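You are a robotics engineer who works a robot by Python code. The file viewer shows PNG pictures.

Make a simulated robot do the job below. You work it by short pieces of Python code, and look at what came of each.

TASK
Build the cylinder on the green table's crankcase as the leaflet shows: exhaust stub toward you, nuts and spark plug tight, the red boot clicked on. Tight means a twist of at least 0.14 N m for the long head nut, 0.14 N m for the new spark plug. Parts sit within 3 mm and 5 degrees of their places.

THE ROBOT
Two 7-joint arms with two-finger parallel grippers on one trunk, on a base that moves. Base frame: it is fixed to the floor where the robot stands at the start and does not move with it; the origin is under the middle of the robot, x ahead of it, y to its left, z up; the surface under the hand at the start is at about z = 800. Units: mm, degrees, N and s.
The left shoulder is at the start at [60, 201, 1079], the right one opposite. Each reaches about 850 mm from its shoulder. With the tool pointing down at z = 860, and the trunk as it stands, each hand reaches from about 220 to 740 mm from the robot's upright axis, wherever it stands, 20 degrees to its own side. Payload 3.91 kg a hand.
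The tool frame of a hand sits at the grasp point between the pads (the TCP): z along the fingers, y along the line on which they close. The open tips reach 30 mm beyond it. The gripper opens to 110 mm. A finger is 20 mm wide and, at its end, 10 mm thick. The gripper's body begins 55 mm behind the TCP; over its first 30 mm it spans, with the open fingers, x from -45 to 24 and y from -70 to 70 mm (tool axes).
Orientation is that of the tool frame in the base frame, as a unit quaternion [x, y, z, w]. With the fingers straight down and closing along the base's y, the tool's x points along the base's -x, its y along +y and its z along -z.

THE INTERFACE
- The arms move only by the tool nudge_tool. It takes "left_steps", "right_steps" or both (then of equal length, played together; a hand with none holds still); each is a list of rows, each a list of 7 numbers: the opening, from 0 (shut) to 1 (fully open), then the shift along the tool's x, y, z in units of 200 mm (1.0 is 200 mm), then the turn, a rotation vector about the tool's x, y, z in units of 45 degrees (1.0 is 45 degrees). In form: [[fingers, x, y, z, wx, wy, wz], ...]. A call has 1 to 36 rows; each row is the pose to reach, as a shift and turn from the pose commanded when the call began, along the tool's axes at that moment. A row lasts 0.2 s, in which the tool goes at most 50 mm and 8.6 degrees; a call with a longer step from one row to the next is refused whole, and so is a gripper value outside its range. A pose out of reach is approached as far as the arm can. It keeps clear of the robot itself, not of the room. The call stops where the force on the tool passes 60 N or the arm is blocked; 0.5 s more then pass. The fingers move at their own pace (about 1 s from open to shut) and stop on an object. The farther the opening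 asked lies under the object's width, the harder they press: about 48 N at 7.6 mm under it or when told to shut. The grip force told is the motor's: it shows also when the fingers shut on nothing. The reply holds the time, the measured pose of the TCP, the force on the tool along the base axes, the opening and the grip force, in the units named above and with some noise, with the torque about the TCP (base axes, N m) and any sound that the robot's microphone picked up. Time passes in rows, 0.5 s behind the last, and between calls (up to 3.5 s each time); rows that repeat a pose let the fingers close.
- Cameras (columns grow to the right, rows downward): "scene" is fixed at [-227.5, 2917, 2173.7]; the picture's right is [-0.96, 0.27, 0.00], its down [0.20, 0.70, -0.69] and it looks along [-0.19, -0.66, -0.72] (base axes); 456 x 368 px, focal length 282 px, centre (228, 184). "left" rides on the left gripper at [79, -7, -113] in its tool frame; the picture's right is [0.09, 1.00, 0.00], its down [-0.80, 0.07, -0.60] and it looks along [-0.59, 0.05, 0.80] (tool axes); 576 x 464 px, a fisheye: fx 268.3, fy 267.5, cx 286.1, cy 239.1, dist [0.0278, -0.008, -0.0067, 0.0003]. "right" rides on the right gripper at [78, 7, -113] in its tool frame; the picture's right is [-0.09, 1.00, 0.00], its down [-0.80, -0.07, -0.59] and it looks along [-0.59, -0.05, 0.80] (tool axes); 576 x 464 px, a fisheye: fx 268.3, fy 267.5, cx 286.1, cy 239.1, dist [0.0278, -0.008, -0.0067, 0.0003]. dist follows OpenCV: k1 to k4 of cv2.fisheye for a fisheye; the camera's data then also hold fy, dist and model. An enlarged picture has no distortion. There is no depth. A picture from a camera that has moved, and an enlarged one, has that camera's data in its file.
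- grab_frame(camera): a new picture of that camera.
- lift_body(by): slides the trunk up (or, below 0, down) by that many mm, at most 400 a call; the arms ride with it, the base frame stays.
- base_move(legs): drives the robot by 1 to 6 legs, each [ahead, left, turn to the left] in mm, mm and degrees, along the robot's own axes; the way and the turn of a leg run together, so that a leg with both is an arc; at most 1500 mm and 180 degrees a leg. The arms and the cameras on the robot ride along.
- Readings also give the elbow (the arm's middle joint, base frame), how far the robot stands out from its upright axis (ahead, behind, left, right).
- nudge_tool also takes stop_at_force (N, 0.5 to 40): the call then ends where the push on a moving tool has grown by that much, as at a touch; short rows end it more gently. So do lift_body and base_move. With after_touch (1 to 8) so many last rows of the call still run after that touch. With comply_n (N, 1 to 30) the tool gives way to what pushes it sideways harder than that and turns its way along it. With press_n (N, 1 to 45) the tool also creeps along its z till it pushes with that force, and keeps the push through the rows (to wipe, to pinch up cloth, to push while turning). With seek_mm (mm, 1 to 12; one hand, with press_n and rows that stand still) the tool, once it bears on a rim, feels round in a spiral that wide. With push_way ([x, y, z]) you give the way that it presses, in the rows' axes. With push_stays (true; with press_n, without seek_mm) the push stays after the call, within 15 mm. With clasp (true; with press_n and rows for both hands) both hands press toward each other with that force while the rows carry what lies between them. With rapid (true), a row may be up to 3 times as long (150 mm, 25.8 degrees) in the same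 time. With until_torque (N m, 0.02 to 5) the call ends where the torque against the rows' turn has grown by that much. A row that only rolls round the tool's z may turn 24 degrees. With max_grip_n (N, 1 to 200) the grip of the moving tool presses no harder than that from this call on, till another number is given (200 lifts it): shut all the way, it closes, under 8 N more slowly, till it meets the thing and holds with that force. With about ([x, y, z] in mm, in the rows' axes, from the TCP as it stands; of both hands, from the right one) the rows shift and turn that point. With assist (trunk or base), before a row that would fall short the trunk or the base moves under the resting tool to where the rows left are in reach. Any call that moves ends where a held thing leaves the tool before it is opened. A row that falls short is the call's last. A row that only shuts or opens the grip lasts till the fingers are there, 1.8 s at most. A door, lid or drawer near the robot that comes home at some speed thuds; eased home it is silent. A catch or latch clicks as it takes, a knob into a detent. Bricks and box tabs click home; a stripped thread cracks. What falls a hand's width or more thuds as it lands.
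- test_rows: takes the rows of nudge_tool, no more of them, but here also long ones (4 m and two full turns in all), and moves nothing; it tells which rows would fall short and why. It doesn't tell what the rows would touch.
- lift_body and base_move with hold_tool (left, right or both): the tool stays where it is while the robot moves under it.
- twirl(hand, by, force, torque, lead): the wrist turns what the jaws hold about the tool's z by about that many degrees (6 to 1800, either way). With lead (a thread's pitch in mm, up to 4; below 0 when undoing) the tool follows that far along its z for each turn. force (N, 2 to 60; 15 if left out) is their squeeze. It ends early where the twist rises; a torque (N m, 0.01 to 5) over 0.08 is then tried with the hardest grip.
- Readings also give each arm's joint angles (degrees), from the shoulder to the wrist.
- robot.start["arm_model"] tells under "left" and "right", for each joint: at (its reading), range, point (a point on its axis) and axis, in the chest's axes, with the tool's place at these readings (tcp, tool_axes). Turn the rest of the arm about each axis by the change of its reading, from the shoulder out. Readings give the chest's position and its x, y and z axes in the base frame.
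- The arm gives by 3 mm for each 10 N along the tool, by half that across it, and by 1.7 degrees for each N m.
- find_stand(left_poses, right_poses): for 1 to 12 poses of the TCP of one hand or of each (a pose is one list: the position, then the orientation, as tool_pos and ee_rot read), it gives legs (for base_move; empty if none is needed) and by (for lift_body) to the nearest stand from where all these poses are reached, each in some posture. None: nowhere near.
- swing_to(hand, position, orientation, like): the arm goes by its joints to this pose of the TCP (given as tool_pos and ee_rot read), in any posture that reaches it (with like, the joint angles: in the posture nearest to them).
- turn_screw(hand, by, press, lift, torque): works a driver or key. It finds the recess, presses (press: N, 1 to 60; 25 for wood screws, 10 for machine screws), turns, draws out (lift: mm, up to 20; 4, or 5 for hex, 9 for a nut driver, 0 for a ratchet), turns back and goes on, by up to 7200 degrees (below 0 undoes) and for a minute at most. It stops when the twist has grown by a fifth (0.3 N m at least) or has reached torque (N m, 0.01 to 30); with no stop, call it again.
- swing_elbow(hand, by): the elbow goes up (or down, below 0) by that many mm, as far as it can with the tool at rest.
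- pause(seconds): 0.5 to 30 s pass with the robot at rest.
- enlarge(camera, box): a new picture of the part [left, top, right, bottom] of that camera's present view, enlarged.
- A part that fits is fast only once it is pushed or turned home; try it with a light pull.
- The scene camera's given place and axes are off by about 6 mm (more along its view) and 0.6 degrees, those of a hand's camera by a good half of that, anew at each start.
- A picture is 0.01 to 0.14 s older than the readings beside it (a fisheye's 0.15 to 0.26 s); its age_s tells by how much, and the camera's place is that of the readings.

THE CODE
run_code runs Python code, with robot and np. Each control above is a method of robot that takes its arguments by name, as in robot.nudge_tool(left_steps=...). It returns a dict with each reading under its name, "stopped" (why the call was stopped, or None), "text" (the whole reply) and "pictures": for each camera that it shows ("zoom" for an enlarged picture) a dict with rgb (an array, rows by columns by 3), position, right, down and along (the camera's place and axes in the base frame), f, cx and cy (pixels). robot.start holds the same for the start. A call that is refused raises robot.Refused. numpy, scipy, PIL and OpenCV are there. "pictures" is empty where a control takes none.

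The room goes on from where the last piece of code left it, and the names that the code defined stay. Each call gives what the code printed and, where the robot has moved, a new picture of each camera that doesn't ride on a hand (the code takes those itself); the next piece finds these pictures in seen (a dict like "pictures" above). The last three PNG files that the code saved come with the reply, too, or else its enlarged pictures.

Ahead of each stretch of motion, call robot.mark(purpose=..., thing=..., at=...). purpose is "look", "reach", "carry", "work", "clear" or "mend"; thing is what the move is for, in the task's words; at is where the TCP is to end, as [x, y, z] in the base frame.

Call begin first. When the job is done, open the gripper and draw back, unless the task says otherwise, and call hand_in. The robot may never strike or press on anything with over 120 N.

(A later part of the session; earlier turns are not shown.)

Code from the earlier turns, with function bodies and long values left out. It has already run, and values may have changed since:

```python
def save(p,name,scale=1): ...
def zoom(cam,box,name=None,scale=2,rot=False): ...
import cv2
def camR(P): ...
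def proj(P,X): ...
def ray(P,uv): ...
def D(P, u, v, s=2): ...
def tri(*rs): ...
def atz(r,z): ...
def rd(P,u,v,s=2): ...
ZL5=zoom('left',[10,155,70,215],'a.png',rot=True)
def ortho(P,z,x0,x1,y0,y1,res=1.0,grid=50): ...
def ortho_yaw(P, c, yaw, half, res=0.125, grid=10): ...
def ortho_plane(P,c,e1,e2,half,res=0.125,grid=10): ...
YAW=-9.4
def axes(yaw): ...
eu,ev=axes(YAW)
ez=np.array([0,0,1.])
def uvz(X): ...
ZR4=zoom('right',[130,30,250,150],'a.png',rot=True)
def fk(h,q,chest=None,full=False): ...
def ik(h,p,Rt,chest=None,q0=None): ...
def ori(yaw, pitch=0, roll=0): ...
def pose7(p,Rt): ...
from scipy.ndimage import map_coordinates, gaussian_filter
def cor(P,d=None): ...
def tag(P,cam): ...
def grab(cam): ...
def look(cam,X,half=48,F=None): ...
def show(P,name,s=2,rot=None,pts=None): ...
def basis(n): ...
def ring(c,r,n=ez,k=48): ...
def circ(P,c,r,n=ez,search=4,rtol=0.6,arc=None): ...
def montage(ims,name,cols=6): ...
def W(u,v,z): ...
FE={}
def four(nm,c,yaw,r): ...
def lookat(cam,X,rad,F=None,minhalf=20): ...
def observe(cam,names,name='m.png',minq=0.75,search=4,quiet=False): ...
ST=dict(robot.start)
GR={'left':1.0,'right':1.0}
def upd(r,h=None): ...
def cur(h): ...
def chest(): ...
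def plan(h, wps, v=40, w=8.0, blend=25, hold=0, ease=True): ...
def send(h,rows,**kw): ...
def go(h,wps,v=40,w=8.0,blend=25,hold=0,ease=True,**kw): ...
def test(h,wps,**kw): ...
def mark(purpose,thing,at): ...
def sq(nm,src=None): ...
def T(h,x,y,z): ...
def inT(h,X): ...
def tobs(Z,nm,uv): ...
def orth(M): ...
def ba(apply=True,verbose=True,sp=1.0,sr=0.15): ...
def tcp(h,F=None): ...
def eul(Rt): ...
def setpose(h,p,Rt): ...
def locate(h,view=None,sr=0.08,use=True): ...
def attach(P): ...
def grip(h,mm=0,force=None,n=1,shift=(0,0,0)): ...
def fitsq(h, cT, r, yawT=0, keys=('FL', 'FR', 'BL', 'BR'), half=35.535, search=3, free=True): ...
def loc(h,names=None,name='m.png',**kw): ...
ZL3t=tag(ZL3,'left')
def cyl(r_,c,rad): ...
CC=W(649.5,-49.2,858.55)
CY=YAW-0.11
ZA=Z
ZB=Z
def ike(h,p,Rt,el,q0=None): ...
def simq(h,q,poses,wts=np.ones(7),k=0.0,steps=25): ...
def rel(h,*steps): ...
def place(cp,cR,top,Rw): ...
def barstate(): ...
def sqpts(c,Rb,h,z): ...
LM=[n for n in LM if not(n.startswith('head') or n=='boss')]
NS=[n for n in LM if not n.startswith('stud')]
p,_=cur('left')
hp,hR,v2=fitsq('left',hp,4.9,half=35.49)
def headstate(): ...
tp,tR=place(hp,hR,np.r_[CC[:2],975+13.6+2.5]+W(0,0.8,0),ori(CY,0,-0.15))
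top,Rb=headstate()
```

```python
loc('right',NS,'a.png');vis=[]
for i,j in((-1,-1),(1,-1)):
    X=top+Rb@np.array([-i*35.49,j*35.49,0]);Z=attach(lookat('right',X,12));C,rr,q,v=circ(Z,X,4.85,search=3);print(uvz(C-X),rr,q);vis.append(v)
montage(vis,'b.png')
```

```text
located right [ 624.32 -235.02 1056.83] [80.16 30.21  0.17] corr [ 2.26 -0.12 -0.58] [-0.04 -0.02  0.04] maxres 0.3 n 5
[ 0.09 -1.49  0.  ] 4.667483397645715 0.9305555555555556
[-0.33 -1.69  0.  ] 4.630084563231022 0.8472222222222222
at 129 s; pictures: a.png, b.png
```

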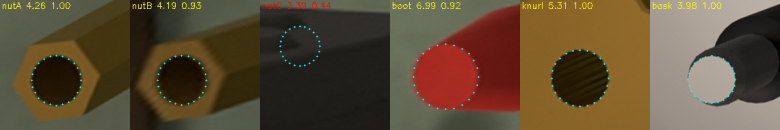

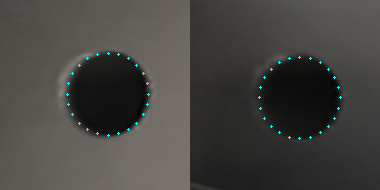

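```python
p,_=cur('left')
r=go('left',[(p+W(1.7,-0.7,-1.0),None,None),(p+W(1.8,-0.7,-34),None,None)],v=2.5,blend=0,stop_at_force=9)
loc('left',LM,'a.png',sr=0.12);top,Rb=headstate()
Z=lookat('right',W(650,-50,960),75);show(Z,'a.png',1.2);
```

```text
t 132.3 stopped: None ["left joints allow a turn about the tool's z of: [230.0, -160.0]"]
  left uvz [649.93 -51.44 992.4 ] yaw-YAW,pitch,roll [-0.12 -0.14  0.33] F [-1.78 -0.29  2.3 ] M [0.14 0.06 0.01] w 107.7 48.3 q [-27.9, 58.4, 6.7, 61.5, -24.0, 73.1, 41.3] elbow [ 423.  146. 1292.]
located left [649.77 -50.12 992.92] [-0.1   0.03  0.25] corr [ 0.48 -0.86 -0.75] [-0.07 -0.01  0.07] maxres 0.3 n 6
head eul [-0.02 -0.01 -0.21] bottom [649.08 -50.01 946.9 ]
at 132 s; pictures: scene, a.png
```

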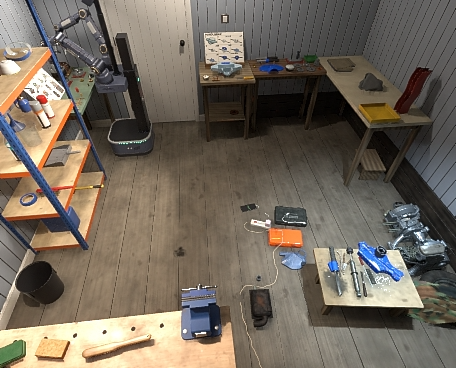

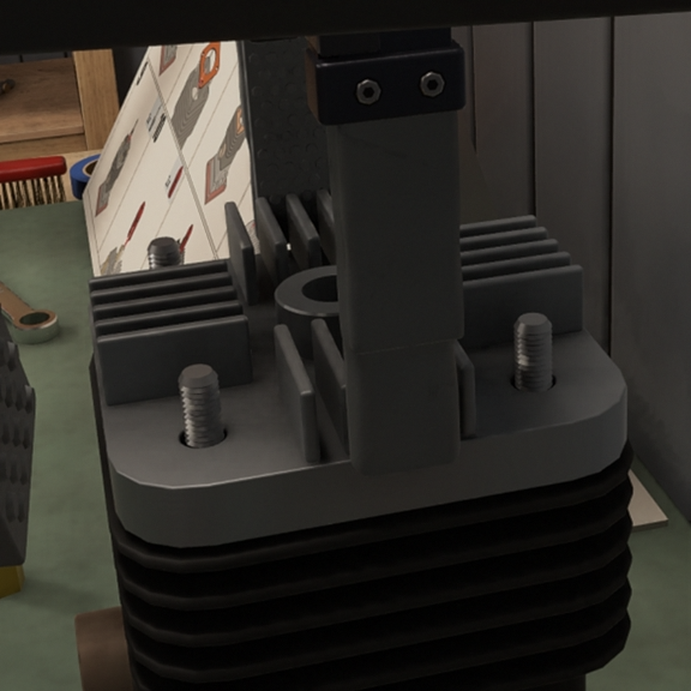

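```python
def hexfit(P,c,af=13.0,tol=0.6):
    res=0.05;half=af*0.8;N=int(round(2*half/res));half=N*res/2;im=ortho_yaw(P,c,YAW,half,res,0);f=np.sqrt(im.astype(float)+4);m=(N-1)/2
    gy=gaussian_filter(f,(3,3,0),order=(1,0,0));gx=gaussian_filter(f,(3,3,0),order=(0,1,0));best=(-1,)
    for a in np.arange(-30,30,0.5):
        for ap in np.arange(af/2-tol,af/2+tol+.01,0.1):
            an=np.radians(a+60*np.arange(6))[:,None];t=np.linspace(-.5,.5,12)[None]*ap
            U=ap*np.cos(an)-t*np.sin(an);V=ap*np.sin(an)+t*np.cos(an);i=np.rint(m-U/res).astype(int);j=np.rint(m-V/res).astype(int)
            s=np.sqrt(np.linalg.norm(gy[i,j]*np.cos(an)[...,None]+gx[i,j]*np.sin(an)[...,None],axis=2)).sum()
            if s>best[0]:best=(s,a,ap)
    _,a,ap=best
    for k in range(6):
        an=np.radians(a+30+60*k);cv2.circle(im,(int(m-ap/.866*np.sin(an)/res),int(m-ap/.866*np.cos(an)/res)),4,(0,255,255),-1)
    # a: direction of a flat's normal from the u axis; the hand's yaw (rel. YAW) must be a+30 mod 60
    return a,2*ap,cv2.resize(im,(190,190),interpolation=cv2.INTER_AREA)
loc('right',NS,'a.png');HEX={};vis=[]
for n,h in(('nutA','right'),('nutB','right'),('nutC','left'),('nutD','left')):
    Z=attach(lookat(h,FE[n][0],14));C,rr,q,v=circ(Z,*FE[n],search=2);a,af,v=hexfit(Z,C);HEX[n]=a;vis.append(v);print(n,a,af,q,'hand yaw',a+30,a-30)
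a,af,v=hexfit(cor(ZL3t),circ(cor(ZL3t),*FE['nutB'],search=3)[0]);print('nutB',a,af);vis.append(v);HEX['nutB']=a
montage(vis,'a.png')
ZW1=attach(lookat('right',W(790,60,1000),170));show(ZW1,'b.png',1.3)
show(grab('left'),'c.png',1.3);LW=attach(grab('left'))
```

```text
located right [ 624.16 -235.07 1057.01] [80.17 30.21  0.16] corr [ 2.38 -0.12 -0.51] [-0.04 -0.01  0.04] maxres 0.3 n 5
nutA 6.5 12.999999999999996 1.0 hand yaw 36.5 -23.5
nutB 6.0 13.199999999999996 0.9027777777777778 hand yaw 36.0 -24.0
nutC -12.0 12.999999999999996 1.0 hand yaw 18.0 -42.0
nutD -18.5 13.199999999999996 1.0 hand yaw 11.5 -48.5
nutB 7.5 13.199999999999996
at 132 s; pictures: a.png, b.png, c.png
```

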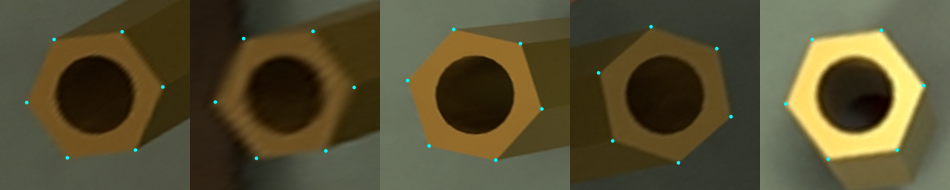

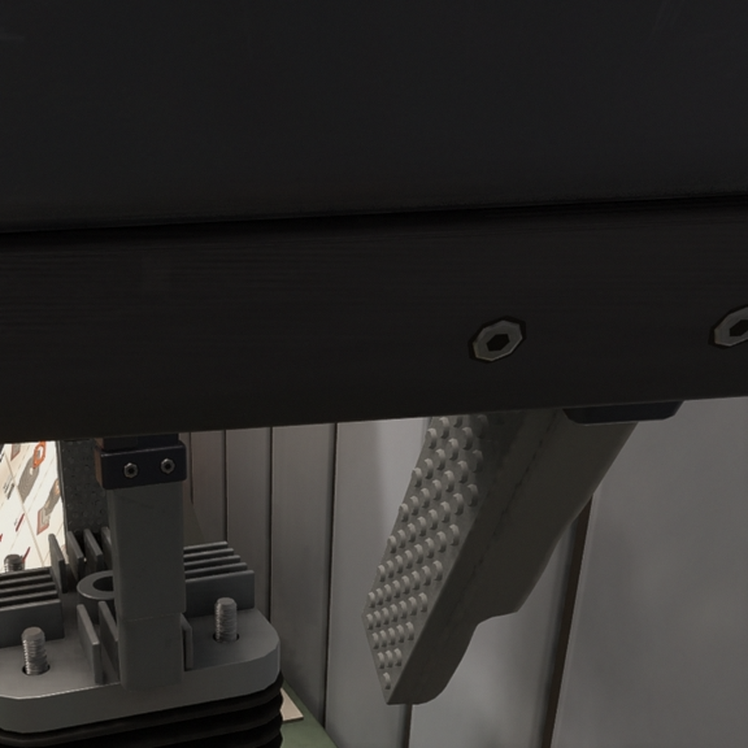

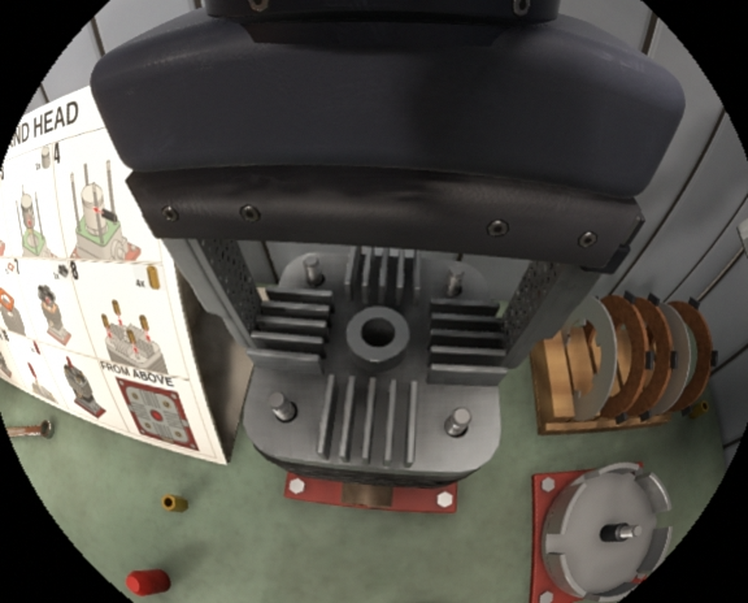

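```python
def atp(r_,n,c): o,d=r_;return o+d*(c-o@n)/(d@n)
for u in(800,815,830,845):
    print(u,np.array([uvz(atp(rd(ZB,*p,1.5),eu,u))[1] for p in[(680,350),(468,365),(262,380),(48,390)]]).round(),np.array([uvz(atp(rd(ZW1,*p,1.3),eu,u))[1] for p in[(575,600),(408,730),(330,600),(272,500)]]).round())
ZL5t=tag(ZL5,'left');ZR4t=tag(ZR4,'right')
for v in(-475,-490,-505,-520):
    print(v,np.array([uvz(atp(rd(ZL5t,*p),ev,v))[0] for p in[(800,790),(610,463),(525,160)]]).round(),np.array([uvz(atp(rd(ZA,*p,1.5),ev,v))[0] for p in[(800,685),(668,563)]]).round(),np.array([uvz(atp(rd(ZR4t,*p),ev,v))[0] for p in[(700,464),(745,109)]]).round())
for p in[(228,463),(160,232),(88,87)]:
    r_=rd(LW,*p,1.3);print(uvz(atz(r_,799)),uvz(atp(r_,ev,73)))
A=atp(rd(LW,228,463,1.3),ev,73);B=atp(rd(LW,160,232,1.3),ev,73);n=np.cross(B-A,ev);n/=np.linalg.norm(n);print('top edge',uvz(atp(rd(LW,88,87,1.3),n,A@n)))
```

```text
800 [-312. -213. -118.  -21.] [-126.  -28.   66.  159.]
815 [-315. -213. -115.  -15.] [-109.   -4.   97.  197.]
830 [-319. -213. -112.   -9.] [-92.  20. 128. 235.]
845 [-322. -214. -109.   -3.] [-76.  43. 158. 272.]
-475 [609. 707. 807.] [607. 705.] [310. 410.]
-490 [615. 715. 818.] [612. 713.] [313. 418.]
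-505 [621. 724. 829.] [617. 721.] [315. 425.]
-520 [628. 733. 840.] [622. 729.] [318. 433.]
[599.73  77.82 799.  ] [598.89  73.   809.89]
[877.47 287.21 799.  ] [689.61  73.   987.61]
[1945.87 1520.49  799.  ] [ 688.53   73.   1076.54]
top edge [ 730.29  121.08 1067.32]
at 132 s; pictures: none, as the robot has not moved
```

```python
mark('clear','cylinder head',W(650,-50,1030))
r=grip('left',110)
p,_=cur('left');N=FE['nutC'][0]
mark('reach','long head nut',N+[0,0,23.5])
r=go('left',[(p+[0,0,20],None,110),(p+[0,0,42],None,110),(W(565,80,1010),ori(YAW+10),60),(N+[0,0,100],ori(YAW+18),30),(N+[0,0,46],None,30)],hold=3,blend=20,v=34)
observe('left',['nutB','boot','nutA','nutC','knurl','bask'],'a.png',quiet=True);locate('left');print(inT('left',N))
Z=lookat('right',W(650,-50,960),75);show(Z,'b.png',1.0);
```

```text
t 133.8 stopped: None ["left joints allow a turn about the tool's z of: [230.0, -160.0]"]
  left uvz [650.23 -50.17 992.8 ] yaw-YAW,pitch,roll [-0.12 -0.14  0.33] F [-0.87 -0.85  0.2 ] M [-0.03 -0.   -0.02] w 110.0 0.0 q [-27.9, 58.4, 6.7, 61.3, -24.0, 73.3, 41.2] elbow [ 423.  146. 1292.]
t 137.0 stopped: None ["left joints allow a turn about the tool's z of: [260.0, -190.0]"]
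  left uvz [550.52 116.17 866.2 ] yaw-YAW,pitch,roll [17.66 -0.12 -0.11] F [0.18 0.13 0.3 ] M [0.02 0.03 0.  ] w 30.1 0.1 q [-16.9, 45.6, -5.1, 106.2, -27.6, 36.1, 54.1] elbow [ 401.  227. 1325.]
located left [550.17 116.52 866.51] [17.67  0.01 -0.13] corr [-0.91 -0.01 -0.37] [ 0.06  0.01 -0.01] maxres 0.2 n 4
[ 0.34 -2.05 43.98]
at 137 s; pictures: scene, a.png, b.png
```

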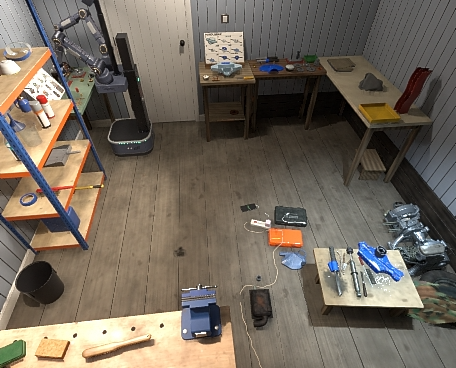

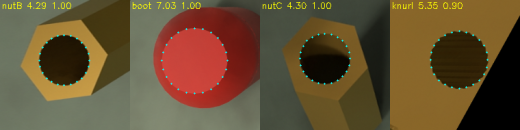

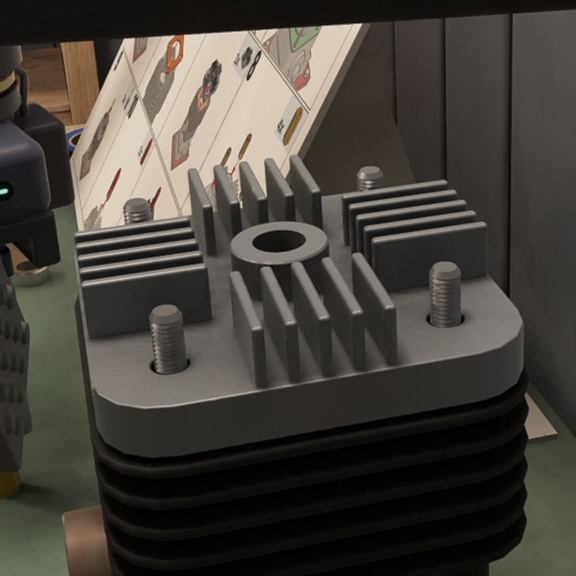

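```python
r=go('left',[(N+W(0,0.7,23.6),ori(YAW+18),24)],v=7,hold=2)
observe('left',['nutB','boot','nutA','nutC','knurl','bask'],'a.png',quiet=True);locate('left');print(inT('left',N))
```

```text
t 138.5 stopped: None ["left joints allow a turn about the tool's z of: [260.0, -190.0]"]
  left uvz [550.12 112.46 843.9 ] yaw-YAW,pitch,roll [18.12  0.23 -0.02] F [ 0.62 -0.1  -0.4 ] M [ 0.   -0.01  0.  ] w 24.0 0.0 q [-16.5, 48.9, -5.3, 105.9, -29.5, 33.0, 56.6] elbow [ 411.  221. 1312.]
located left [550.96 113.33 845.06] [18.15  0.35 -0.18] corr [ 0.08 -0.03 -0.24] [ 0.04  0.04 -0.03] maxres 0.3 n 3
[ 0.25  1.2  22.53]
at 139 s; pictures: scene, a.png
```

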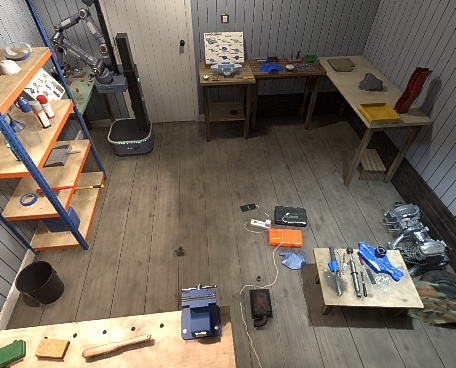

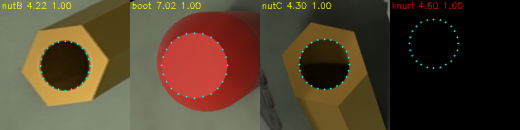

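```python
def close_on(h,X,zt,force,g0):
    d=cur(h)[1]@(inT(h,X)-[0,0,zt]);return send(h,rel(h,(d,g0),(d,0),(d,0)),max_grip_n=force)
r=close_on('left',N,23.4,25,24)
def nutin(h,zt=23.4,name='b.png'):
    X=T(h,0,0,zt);n=-cur(h)[1][:,2];Z=attach(lookat(h,T(h,0,0,zt+10),20));C,rr,q,v=circ(Z,X,4.27,n,search=3);print('nut top in tool',inT(h,C),rr,q)
    Rt=cur(h)[1];hexp=[C+Rt@np.array([7.5*np.cos(a),7.5*np.sin(a),z]) for a in np.radians(np.arange(0,360,60)) for z in(0,24)]
    show(Z,name,1.2,pts=hexp);return inT(h,C),Z
observe('left',['nutB','boot','nutA','bask'],'a.png',quiet=True);locate('left');print(inT('left',N))
nT,Z=nutin('left',inT('left',N)[2])
```

```text
t 139.9 stopped: None ["left joints allow a turn about the tool's z of: [260.0, -190.0]"]
  left uvz [549.99 114.46 846.6 ] yaw-YAW,pitch,roll [18.12  0.11 -0.01] F [-0.72  0.08  2.4 ] M [ 0.    0.   -0.02] w 12.5 24.1 q [-16.2, 48.7, -5.3, 105.8, -29.4, 33.4, 56.3] elbow [ 409.  221. 1311.]
located left [550.96 115.25 846.3 ] [18.2   0.21 -0.06] corr [0.53 0.48 0.12] [ 0.01 -0.   -0.04] maxres 0.2 n 2
[ 0.8  -0.67 23.76]
nut top in tool [-0.12  0.03 23.76] 4.297471361569403 1.0
at 140 s; pictures: scene, a.png, b.png
```

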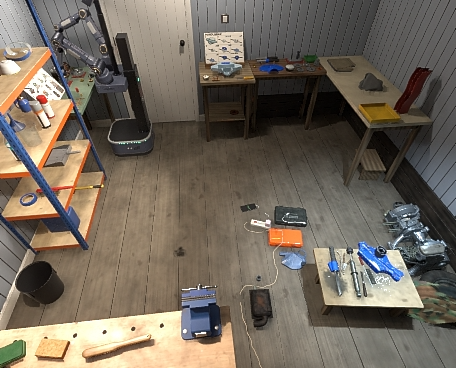

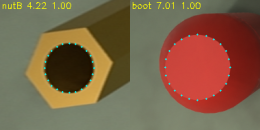

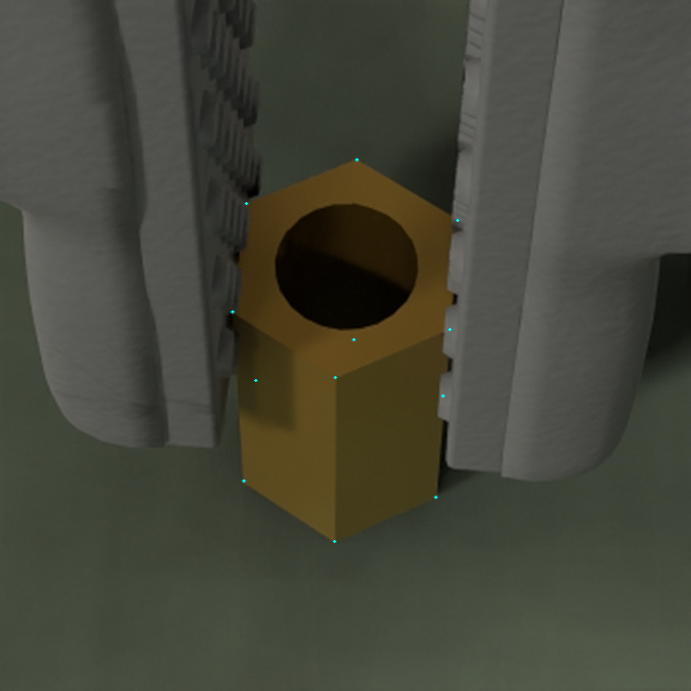

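```python
LM.remove('nutC');NS.remove('nutC')
S=FE['studFL'][0];mark('carry','long head nut',S+[0,0,40])
p,_=cur('left')
r=go('left',[(p+[0,0,90],None,None),(W(575,60,1045),ori(YAW+18),None),(S+[0,0,75],None,None),(S+[0,0,62],None,None)],v=34,blend=30,hold=3)
loc('left',LM,'a.png');print('stud in tool',inT('left',S))
nT,Z=nutin('left',nT[2])
```

```text
t 142.8 stopped: None ["left joints allow a turn about the tool's z of: [250.0, -160.0]"]
  left uvz [ 613.39  -16.84 1035.4 ] yaw-YAW,pitch,roll [18.23  0.02  0.23] F [-0.51  0.63 -0.4 ] M [-0.01  0.01  0.03] w 12.5 24.2 q [-30.4, 46.9, 1.8, 72.8, -19.4, 72.2, 57.6] elbow [ 381.  175. 1341.]
located left [ 613.72  -15.6  1036.03] [18.17  0.08  0.13] corr [-0.22  0.19 -1.05] [-0.04 -0.06  0.02] maxres 0.4 n 6
stud in tool [-0.87  1.55 61.05]
nut top in tool [-0.18  0.08 23.76] 4.318694934033658 1.0
at 143 s; pictures: scene, a.png, b.png
```

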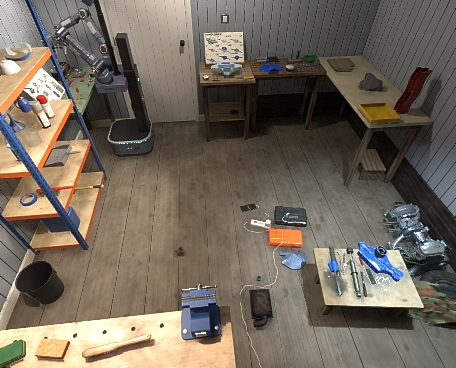

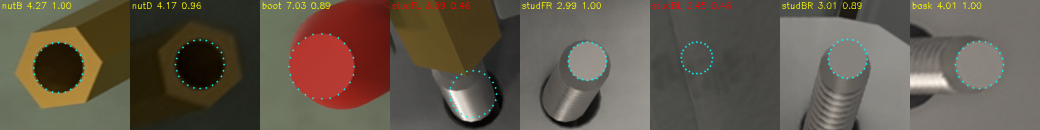

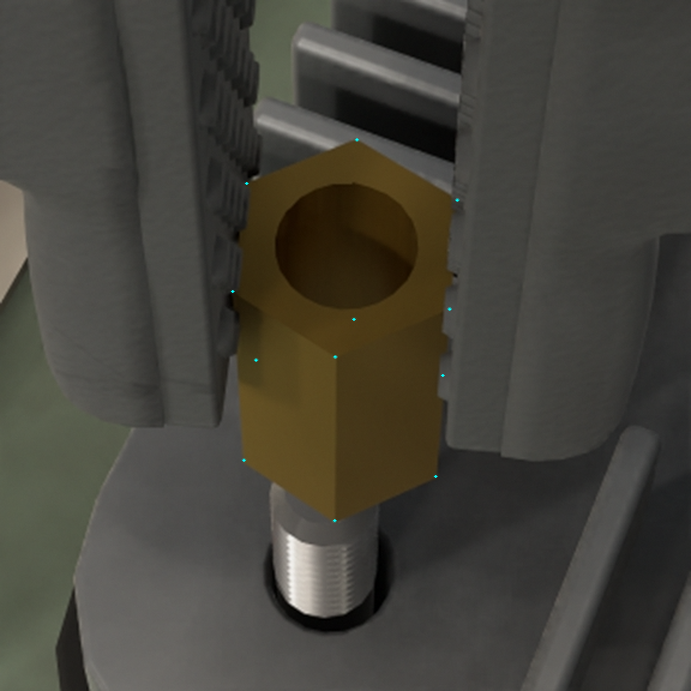

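```python
def approach(h,S,tipT,yaw,gap=2.5,gain=0.75,names=None):
    p,Rt=cur(h);Rn=ori(yaw);tp=S+[0,0,gap]-Rn@tipT;d=tp-p;d[:2]*=gain
    go(h,[(p+d,Rn,None)],v=4,hold=2);loc(h,names or LM,'a.png');e=S-T(h,*tipT);print('error',uvz(e));return e
tipT=nT+[0,0,24]
e=approach('left',S,tipT,YAW+18,names=[n for n in LM if n!='studFL'])
```

```text
t 144.3 stopped: None ["left joints allow a turn about the tool's z of: [250.0, -160.0]"]
  left uvz [ 615.13  -13.92 1026.9 ] yaw-YAW,pitch,roll [18.23  0.02  0.23] F [0.54 1.   0.3 ] M [ 0.01 -0.03 -0.02] w 12.5 23.8 q [-29.9, 47.5, 1.6, 73.5, -19.6, 70.8, 57.5] elbow [ 385.  172. 1335.]
located left [ 615.56  -13.43 1025.82] [18.16  0.07  0.15] corr [-0.44 -0.34  0.3 ] [ 0.   -0.    0.01] maxres 0.4 n 6
error [-1.62 -0.53 -3.07]
at 144 s; pictures: scene, a.png
```

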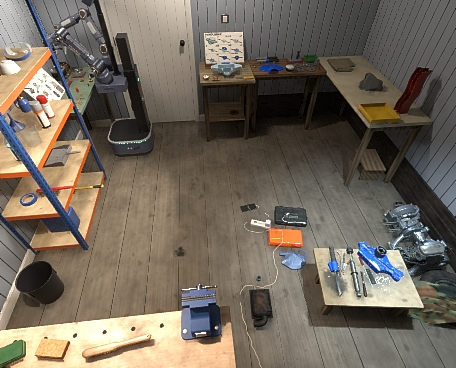

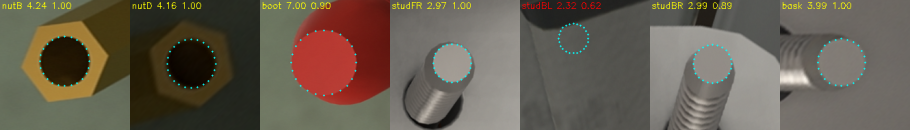

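```python
def seton(h,e,depth=14,force=5):
    p,_=cur(h);d=np.r_[e[:2],0]
    return send(h,rel(h,(d+[0,0,-0.5],0),(d+[0,0,-1],0),*[(d+[0,0,-z],0) for z in np.arange(2.2,-e[2]+depth,1.2)]),stop_at_force=force)
r=seton('left',e)
loc('left',[n for n in LM if n!='studFL'],'a.png');print(uvz(S-T('left',*tipT)))
nT2,Z=nutin('left',nT[2])
Z=lookat('right',S+[0,0,5],35);show(Z,'a.png',1.0);
```

```text
t 147.8 stopped: stopped in row 15 (left hand): the force on the tool changed by as much as was asked; the commanded pose now lies on the row's line, as far along as the tool got ["left joints allow a turn about the tool's z of: [250.0, -160.0]", "stopped in row 15 (left hand): the force on the tool changed by as much as was asked; the commanded pose now lies on the row's line, as far along as the tool got"]
  left uvz [ 613.28  -14.33 1012.3 ] yaw-YAW,pitch,roll [18.12  0.25  0.21] F [ 3.32  0.75 -0.3 ] M [ 0.05 -0.08  0.02] w 12.5 23.9 q [-29.0, 48.1, 2.8, 75.0, -21.0, 68.9, 58.7] elbow [ 386.  173. 1329.]
located left [ 613.87  -13.91 1013.01] [18.2   0.27  0.2 ] corr [-0.36 -0.54 -1.41] [0.03 0.03 0.03] maxres 0.6 n 6
[-0.08 -0.14  9.73]
nut top in tool [-0.3   0.1  23.76] 4.299165427848078 1.0
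at 148 s; pictures: scene, b.png, a.png
```

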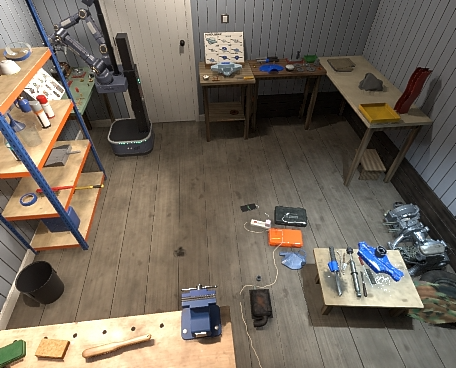

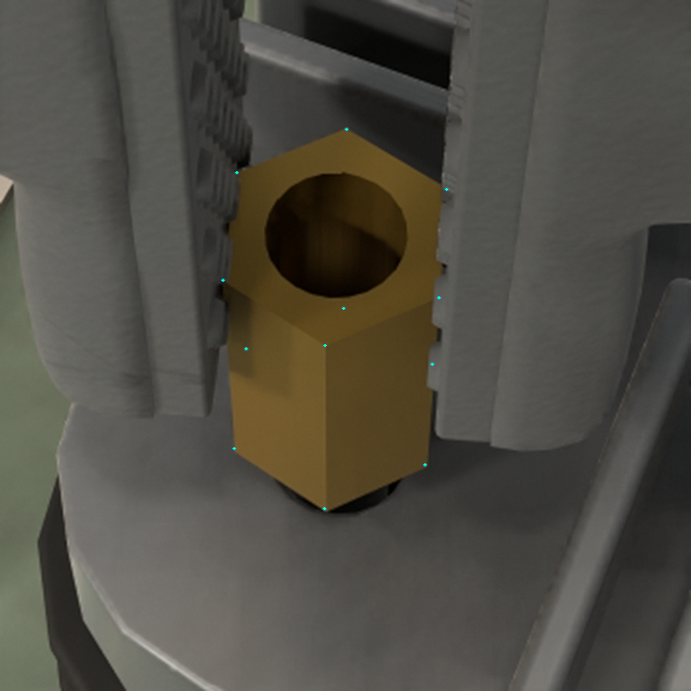

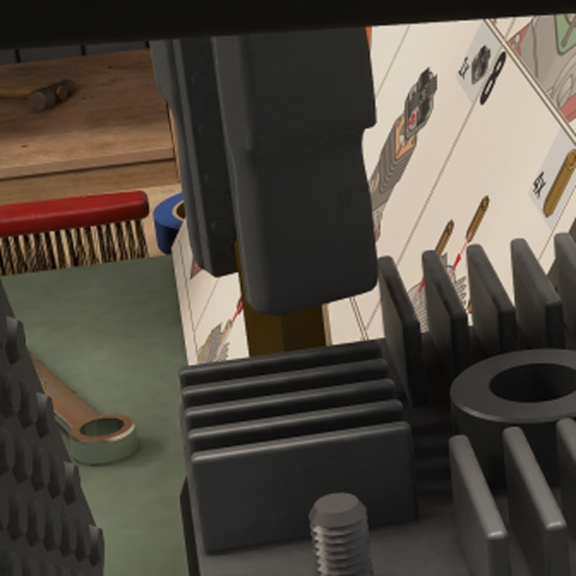

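```python
mark('work','long head nut',S+[0,0,33.5])
r=upd(robot.twirl(hand='left',by=1500,force=15,torque=0.21,lead=1.25),'left');GR['left']=ST['left_grip_width']/110
loc('left',[n for n in LM if n!='studFL'],'a.png')
def nutz(h,S,z0=984.6):
    X=np.r_[S[:2],z0];Z=attach(lookat(h,X-[0,0,8],22));C,rr,q,v=circ(Z,X,4.27,search=3.5);Y,e=tri(ray(Z,proj(Z,C)[0]),(S,ez));a,af,v=hexfit(Z,C);print('nut top',uvz(Y),e,rr,q,'hex',a);return Z
show(nutz('left',S),'a.png',1.2);
```

```text
t 207.6 stopped: None ['fingers rolled: 1500.0', 'strokes: 10']
  left uvz [ 613.08  -15.58 1008.  ] yaw-YAW,pitch,roll [-43.32  -0.05   0.36] F [-0.71 -0.02  0.1 ] M [0.01 0.01 0.  ] w 20.8 0.2 q [-31.3, 48.5, -1.4, 75.2, -18.0, 67.6, -4.7] elbow [ 384.  163. 1333.]
located left [ 614.17  -13.79 1008.24] [-43.32  -0.07   0.35] corr [-0.22  0.9  -2.11] [-0.01 -0.   -0.04] maxres 0.5 n 4
nut top [614.09 -13.71 984.42] [0.01, 0.01] 4.303217115861296 1.0 hex -20.0
at 208 s; pictures: scene, a.png
```

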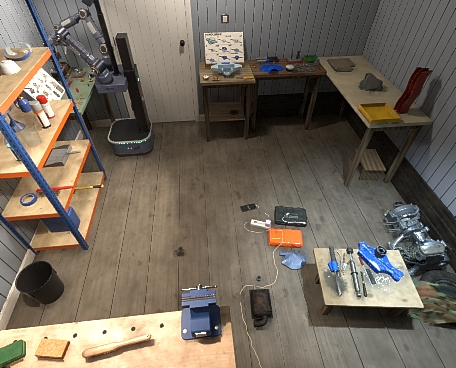

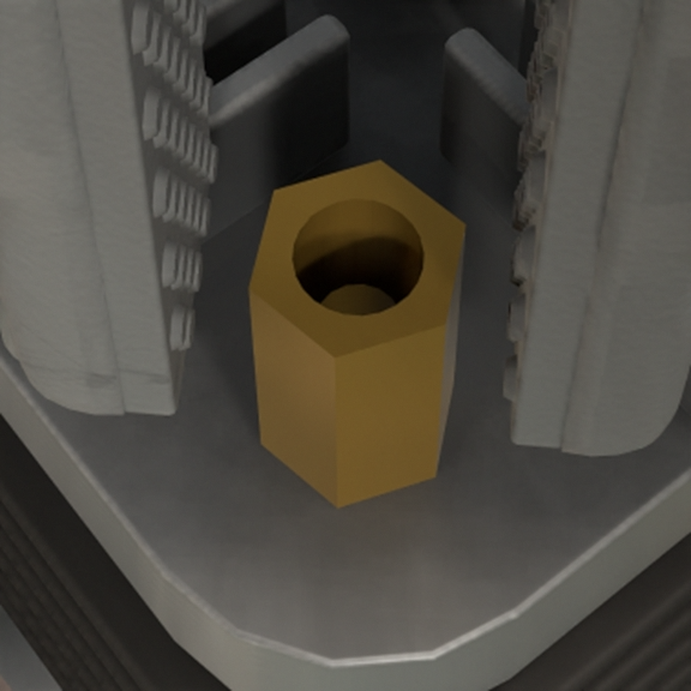

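```python
r=upd(robot.twirl(hand='left',by=360,force=15,torque=0.21,lead=1.0),'left');GR['left']=ST['left_grip_width']/110
loc('left',[n for n in LM if n!='studFL'],'a.png')
show(nutz('left',S),'a.png',1.0);
```

```text
t 230.4 stopped: None ['fingers rolled: 360.0', 'strokes: 5']
  left uvz [ 614.9   -13.76 1009.  ] yaw-YAW,pitch,roll [-163.15   -0.12   -0.11] F [0.4  0.67 0.1 ] M [ 0.02  0.01 -0.02] w 22.1 0.0 q [-16.6, 50.5, 23.8, 75.3, -36.6, 73.2, -113.3] elbow [ 419.  215. 1303.]
located left [ 615.13  -13.05 1009.05] [-163.26   -0.05   -0.12] corr [1.97 0.82 0.43] [-0.08 -0.1  -0.08] maxres 0.8 n 6
nut top [614.09 -13.67 984.31] [0.02, 0.02] 4.2863395786122895 1.0 hex -21.5
at 230 s; pictures: scene, a.png
```

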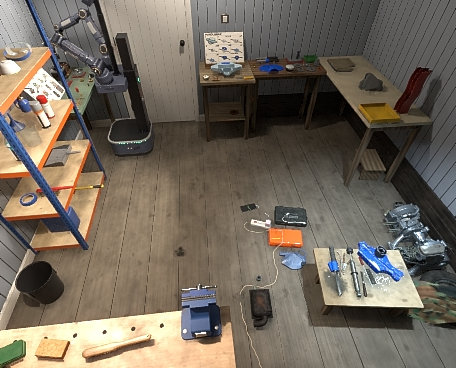

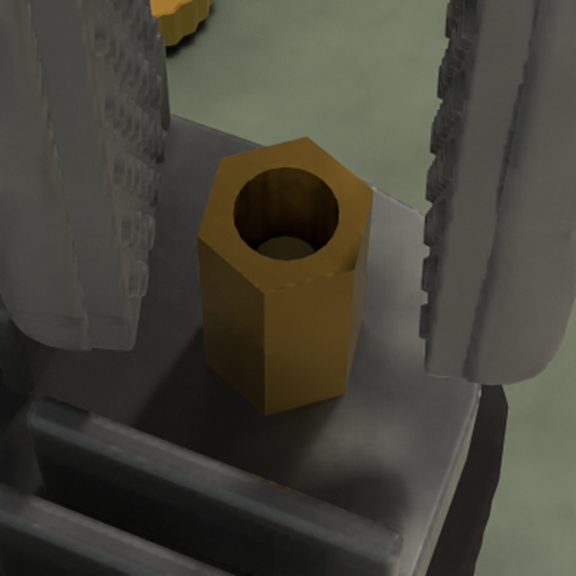

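```python
print(ST['text'])
r=go('left',[(np.r_[S[:2],1008],ori(YAW-111.5),22)],hold=1)
loc('left',[n for n in LM if n!='studFL'],'a.png');print(inT('left',np.r_[S[:2],984.35]))
r=close_on('left',np.r_[S[:2],984.35],23.3,200,22)
```

```text
time_s: 230.4
left_tool_pos: [604.4, -114.0, 1009.0]
left_ee_rot: [0.998, 0.065, 0.001, -0.001]
left_force: [0.5, 0.6, 0.1]
left_mean force: [-0.35, -0.37, 0.96]
left_moment: [0.02, 0.01, -0.02]
left_grip_width: 22.1
left_finger_force: 0.0
left_joint angles: [-16.6, 50.5, 23.8, 75.3, -36.6, 73.2, -113.3]
left_elbow: [448.6, 143.8, 1303.3]
right_tool_pos: [577.3, -332.1, 1057.7]
right_ee_rot: [-0.558, 0.788, 0.151, 0.212]
right_force: [0.5, 0.2, -0.2]
right_mean force: [-0.05, 0.15, 0.04]
right_moment: [-0.01, 0.02, -0.03]
right_grip_width: 79.4
right_finger_force: 0.1
right_joint angles: [13.7, 25.8, 4.4, 84.0, 9.2, 67.2, -94.0]
right_elbow: [255.6, -377.0, 1352.7]
trunk travel left (down, up): [-522.0, 68.0]
robot x, y, heading: [108.8, -8.5, -9.3]
stands out: [604.0, 287.0, 289.0, 405.0]
chest position: [110.9, -9.5, 1077.5]
chest axes: [[0.9872, -0.1593, -0.0023], [0.1593, 0.9872, 0.0008], [0.0022, -0.0011, 1.0]]
fingers rolled: 360.0
strokes: 5
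t 232.5 stopped: None ["left joints allow a turn about the tool's z of: [120.0, -290.0]"]
  left uvz [ 612.7   -14.53 1008.2 ] yaw-YAW,pitch,roll [-111.52   -0.1     0.06] F [-0.3  -0.05  0.6 ] M [ 0.02 -0.01  0.03] w 22.1 0.1 q [-22.7, 48.9, 13.2, 75.6, -28.7, 70.2, -66.1] elbow [ 405.  198. 1320.]
located left [ 612.93  -13.68 1008.67] [-112.49   -0.19   -0.13] corr [1.05 1.66 0.16] [ 0.06 -0.   -0.99] maxres 2.9 n 2
[ 0.36  1.15 24.31]
t 233.6 stopped: None ["left joints allow a turn about the tool's z of: [120.0, -290.0]"]
  left uvz [ 613.62  -14.58 1006.9 ] yaw-YAW,pitch,roll [-111.52   -0.24    0.27] F [-0.8   1.18  0.2 ] M [ 0.04 -0.01  0.01] w 12.0 47.7 q [-22.8, 48.9, 13.1, 75.8, -29.0, 69.8, -66.0] elbow [ 402.  192. 1319.]
at 234 s; pictures: scene, a.png
```

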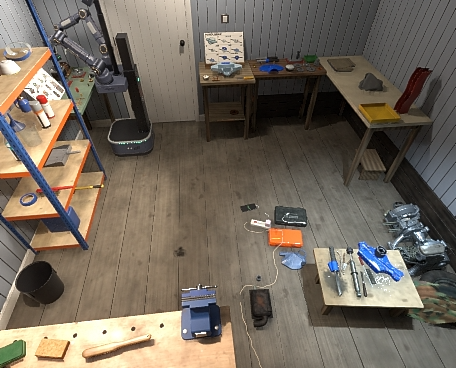

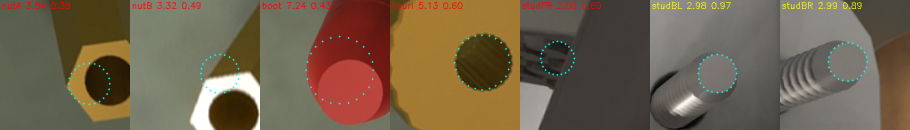

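```python
def turn(h,deg,step=2.0,tq=0.17,dz=0):
    n=int(np.ceil(deg/step));return send(h,[[0,0,0,float(dz*(i+1)/n/200),0,0,float(deg*(i+1)/n/45)] for i in range(n)],until_torque=tq)
r=turn('left',30)
loc('left',[n for n in LM if n!='studFL'],'a.png',sr=0.3)
show(nutz('left',S),'a.png',1.0);
```

```text
t 234.4 stopped: stopped in row 2 (left hand): the torque grew by the amount asked; the commanded pose is now the measured one ["left joints allow a turn about the tool's z of: [120.0, -290.0]", 'stopped in row 2 (left hand): the torque grew by the amount asked; the commanded pose is now the measured one']
  left uvz [ 613.7   -14.46 1006.9 ] yaw-YAW,pitch,roll [-112.55   -0.14    0.21] F [-0.61 -0.61  0.8 ] M [-0.05 -0.1  -0.12] w 12.0 48.2 q [-22.5, 48.9, 13.4, 75.8, -29.0, 69.9, -66.9] elbow [ 405.  195. 1319.]
located left [ 614.42  -13.14 1007.74] [-112.66   -0.06    0.21] corr [ 0.9   1.4  -0.26] [ 0.01 -0.07 -0.21] maxres 0.4 n 4
nut top [614.21 -13.73 984.58] [0.11, 0.11] 4.29434718658232 1.0 hex -22.0
at 234 s; pictures: scene, a.png
```

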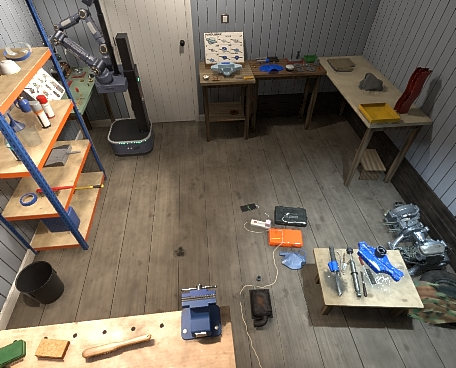

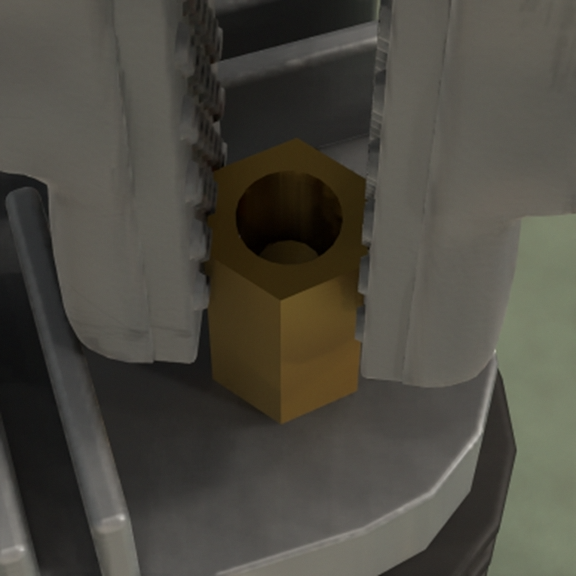

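```python
r=send('left',[[0,0,0,0,0,0,0.4/45],[0,0,0,0,0,0,0.8/45],[0,0,0,0,0,0,0.8/45]])
loc('left',[n for n in LM if n!='studFL'],'a.png',sr=0.3);Z=nutz('left',S)
```

```text
t 235.2 stopped: None ["left joints allow a turn about the tool's z of: [120.0, -290.0]"]
  left uvz [ 613.69  -14.36 1006.9 ] yaw-YAW,pitch,roll [-112.7    -0.09    0.31] F [-1.17 -0.29 -0.3 ] M [-0.09 -0.11  0.08] w 12.0 47.7 q [-22.4, 48.8, 13.5, 75.9, -29.0, 69.8, -67.2] elbow [ 402.  195. 1319.]
located left [ 614.29  -12.92 1007.7 ] [-112.72    0.03    0.29] corr [1.79 1.53 0.48] [ 0.02 -0.02  0.08] maxres 0.5 n 6
nut top [614.14 -13.71 984.35] [0.04, 0.04] 4.294951852121389 1.0 hex -22.0
at 235 s; pictures: scene, a.png
```

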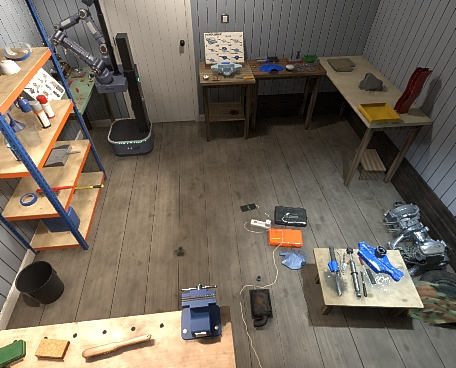

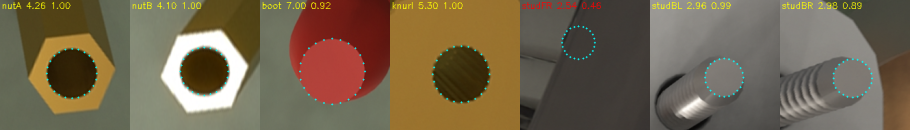

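```python
r=send('left',[[0,0,0,0,0,0,0.3/45],[0,0,0,0,0,0,0.6/45],[0,0,0,0,0,0,0.6/45]])
```

```text
t 235.9 stopped: None ["left joints allow a turn about the tool's z of: [120.0, -290.0]"]
  left uvz [ 613.69  -14.36 1006.9 ] yaw-YAW,pitch,roll [-113.06   -0.04    0.41] F [-2.2   1.66  3.8 ] M [-0.06  0.    0.14] w 12.0 48.1 q [-22.4, 48.9, 13.6, 75.8, -29.1, 69.8, -67.6] elbow [ 402.  195. 1319.]
at 236 s; pictures: scene
```

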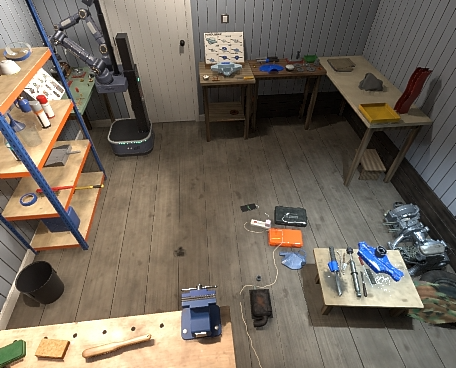

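```python
r=send('left',[[0,0,0,0,0,0,a/45] for a in(0.5,1,1.5,2,2)])
loc('left',[n for n in LM if n!='studFL'],'a.png',sr=0.3);show(nutz('left',S),'a.png',1.0);
```

```text
t 237.0 stopped: None ["left joints allow a turn about the tool's z of: [110.0, -290.0]"]
  left uvz [ 613.69  -14.36 1006.9 ] yaw-YAW,pitch,roll [-115.22    0.01    0.26] F [-0.82  0.67  0.  ] M [-0.02 -0.    0.11] w 12.0 47.7 q [-22.1, 48.9, 14.0, 75.8, -29.4, 69.9, -69.5] elbow [ 404.  197. 1318.]
located left [ 614.25  -13.42 1007.86] [-115.03    0.02    0.29] corr [ 1.93  1.09 -0.79] [ 0.06 -0.03  0.27] maxres 0.6 n 4
nut top [614.19 -13.73 985.39] [0.1, 0.1] 4.299304231410761 0.9861111111111112 hex -26.5
at 237 s; pictures: scene, a.png
```

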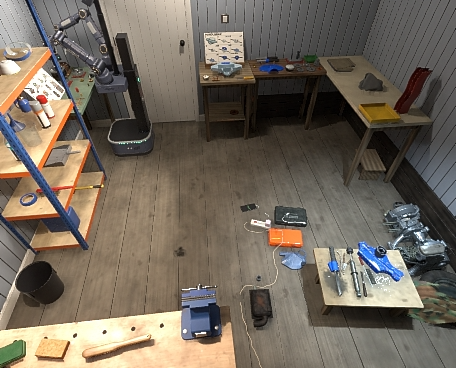

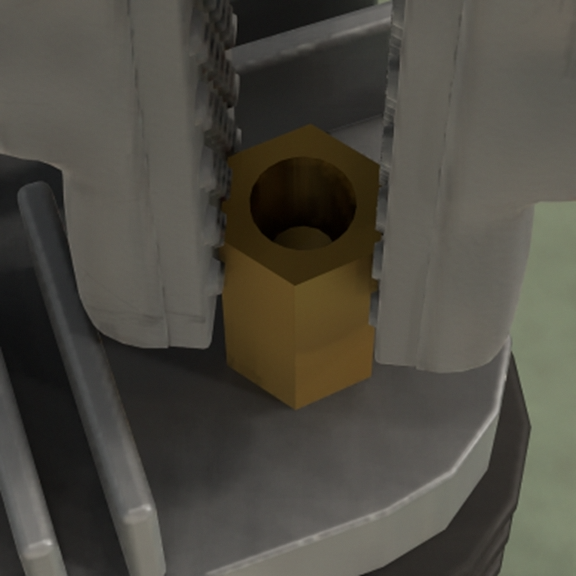

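```python
r=turn('left',30,step=1.0,tq=0.13)
loc('left',[n for n in LM if n!='studFL'],'a.png',sr=0.3);show(nutz('left',S),'a.png',1.0);
```

```text
t 240.6 stopped: stopped in row 10 (left hand): the torque grew by the amount asked; the commanded pose is now the measured one ["left joints allow a turn about the tool's z of: [110.0, -300.0]", 'stopped in row 10 (left hand): the torque grew by the amount asked; the commanded pose is now the measured one']
  left uvz [ 613.77  -14.25 1006.9 ] yaw-YAW,pitch,roll [-123.32    0.03    0.36] F [-0.36 -2.09 -0.2 ] M [-0.05 -0.01 -0.07] w 12.0 48.3 q [-21.1, 49.1, 15.7, 75.8, -30.6, 70.4, -76.9] elbow [ 406.  202. 1318.]
located left [ 614.05  -12.73 1009.07] [-123.35   -0.2     0.22] corr [ 2.31  1.28 -0.26] [ 0.22 -0.17 -0.08] maxres 0.1 n 2
nut top [613.92 -13.6  985.72] [0.2, 0.2] 4.3344333547147915 1.0 hex 27.5
at 241 s; pictures: scene, a.png
```

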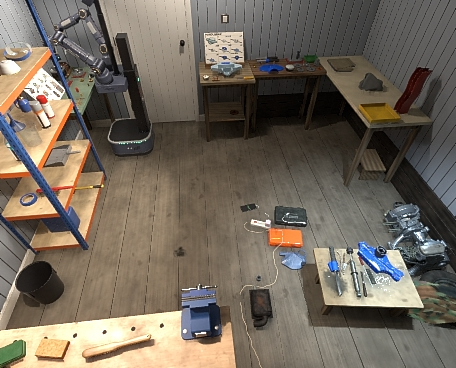

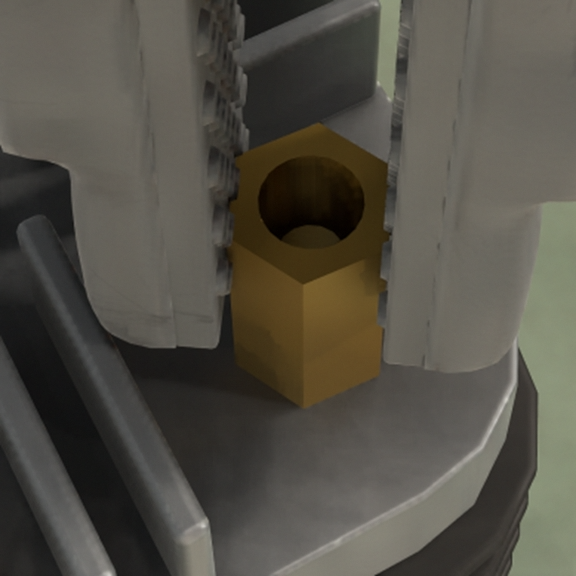

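```python
r=send('left',[[0,0,0,0,0,0,a/45] for a in(0.5,1,1.5,2,2)])
```

```text
t 241.7 stopped: None ["left joints allow a turn about the tool's z of: [110.0, -300.0]"]
  left uvz [ 613.88  -14.33 1007.  ] yaw-YAW,pitch,roll [-124.44   -0.06    0.15] F [ 1.07  0.28 -0.6 ] M [0.16 0.1  0.22] w 12.0 47.6 q [-21.0, 49.3, 16.0, 75.6, -30.7, 70.7, -78.1] elbow [ 409.  202. 1317.]
at 242 s; pictures: scene
```

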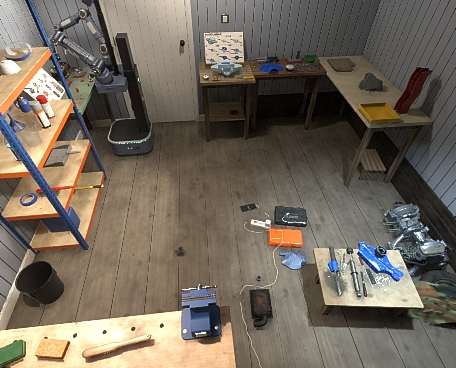

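```python
mark('clear','long head nut',S+[0,0,75])
r=send('left',[[0,0,0,0,0,0,-0.7/45],[24/110,0,0,0,0,0,-0.7/45]])
loc('left',[n for n in LM if n not in('studFL','studFR')],'b.png',sr=0.3);show(nutz('left',S),'a.png',1.0);
```

```text
t 242.6 stopped: None ["left joints allow a turn about the tool's z of: [110.0, -300.0]"]
  left uvz [ 612.95  -14.18 1009.2 ] yaw-YAW,pitch,roll [-124.34   -0.02    0.26] F [0.58 0.8  1.4 ] M [-0.02 -0.02  0.  ] w 23.9 0.2 q [-20.9, 49.1, 16.0, 75.8, -30.7, 70.4, -78.0] elbow [ 406.  200. 1316.]
located left [ 614.76  -12.51 1007.78] [-124.42    0.12    0.21] corr [ 1.57  1.67 -0.72] [ 0.08 -0.02  0.03] maxres 0.5 n 4
nut top [614.14 -13.72 984.26] [0.05, 0.05] 4.288586165274387 1.0 hex 25.5
at 243 s; pictures: scene, b.png, a.png
```

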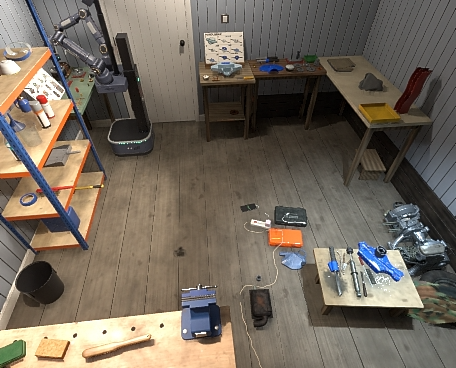

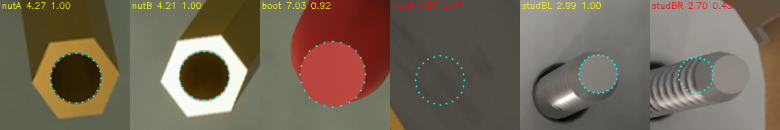

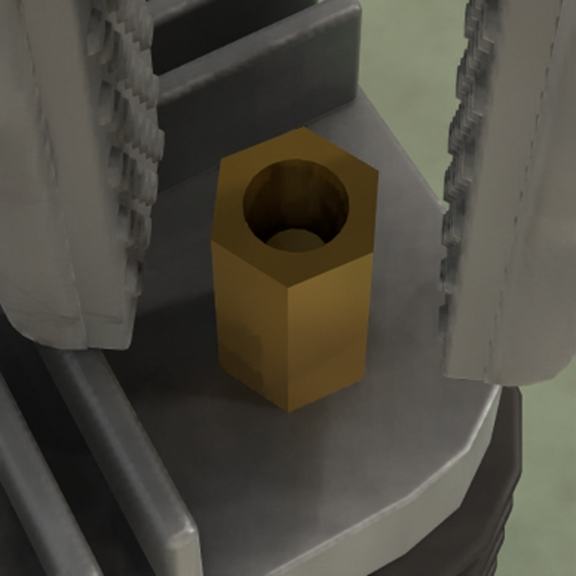

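```python
def groove(P,v,z,u0,u1):
    us=np.arange(u0,u1,0.25);uv=proj(P,np.array([W(u,v,zz) for zz in z for u in us]))-0.5
    g=map_coordinates(P['rgb'].mean(2),[uv[:,1],uv[:,0]],order=1).reshape(len(z),-1).mean(0);g=gaussian_filter(g,4);return us[g.argmin()]
for v in(-465,-475,-485):
    print(v,[groove(P,v,np.arange(815,860,5),590,630) for P in(ZL5t,ZA,LW)],[groove(P,v,np.arange(815,850,5),690,725) for P in(ZL5t,ZA)])
ND=FE['nutD'][0];RD=ori(YAW-108.5)
wR=[(W(640,-300,1060),ori(YAW-10,8),50),(ND+W(0,14,160),RD,30),(ND+W(0,3,48),RD,30)]
simq('right',ST['right_joint angles'],[(w[0],w[1]) for w in wR],steps=10)
simq('right',_,[(w[0],w[1]) for w in wR],steps=1) if False else None
test('right',wR)
```

```text
-465 [np.float64(603.75), np.float64(603.75), np.float64(590.0)] [np.float64(700.75), np.float64(700.75)]
-475 [np.float64(608.0), np.float64(590.0), np.float64(593.5)] [np.float64(706.5), np.float64(706.0)]
-485 [np.float64(612.25), np.float64(590.0), np.float64(593.0)] [np.float64(712.25), np.float64(711.25)]
[-12.  27. -23.  82. -11.  62.   5.] [ 321. -266. 1371.] min v -325.0
[ -5.  44. -42.  68.  11.  67.  79.] [ 406. -256. 1311.] min v -325.0
[  3.  54. -38.  71.  15.  54.  76.] [ 444. -271. 1260.] min v -325.0
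29 rows: right hand would fall short: row 25, 26, 27, 28, 29 (row 25: joint 6, 7 at its end (1 is at the shoulder); short by 4.0 mm and 76.0 degrees; another posture of the arm reaches the last pose; with assist the robot looks for a place from which the rows are in reach)
at 243 s; pictures: scene
```

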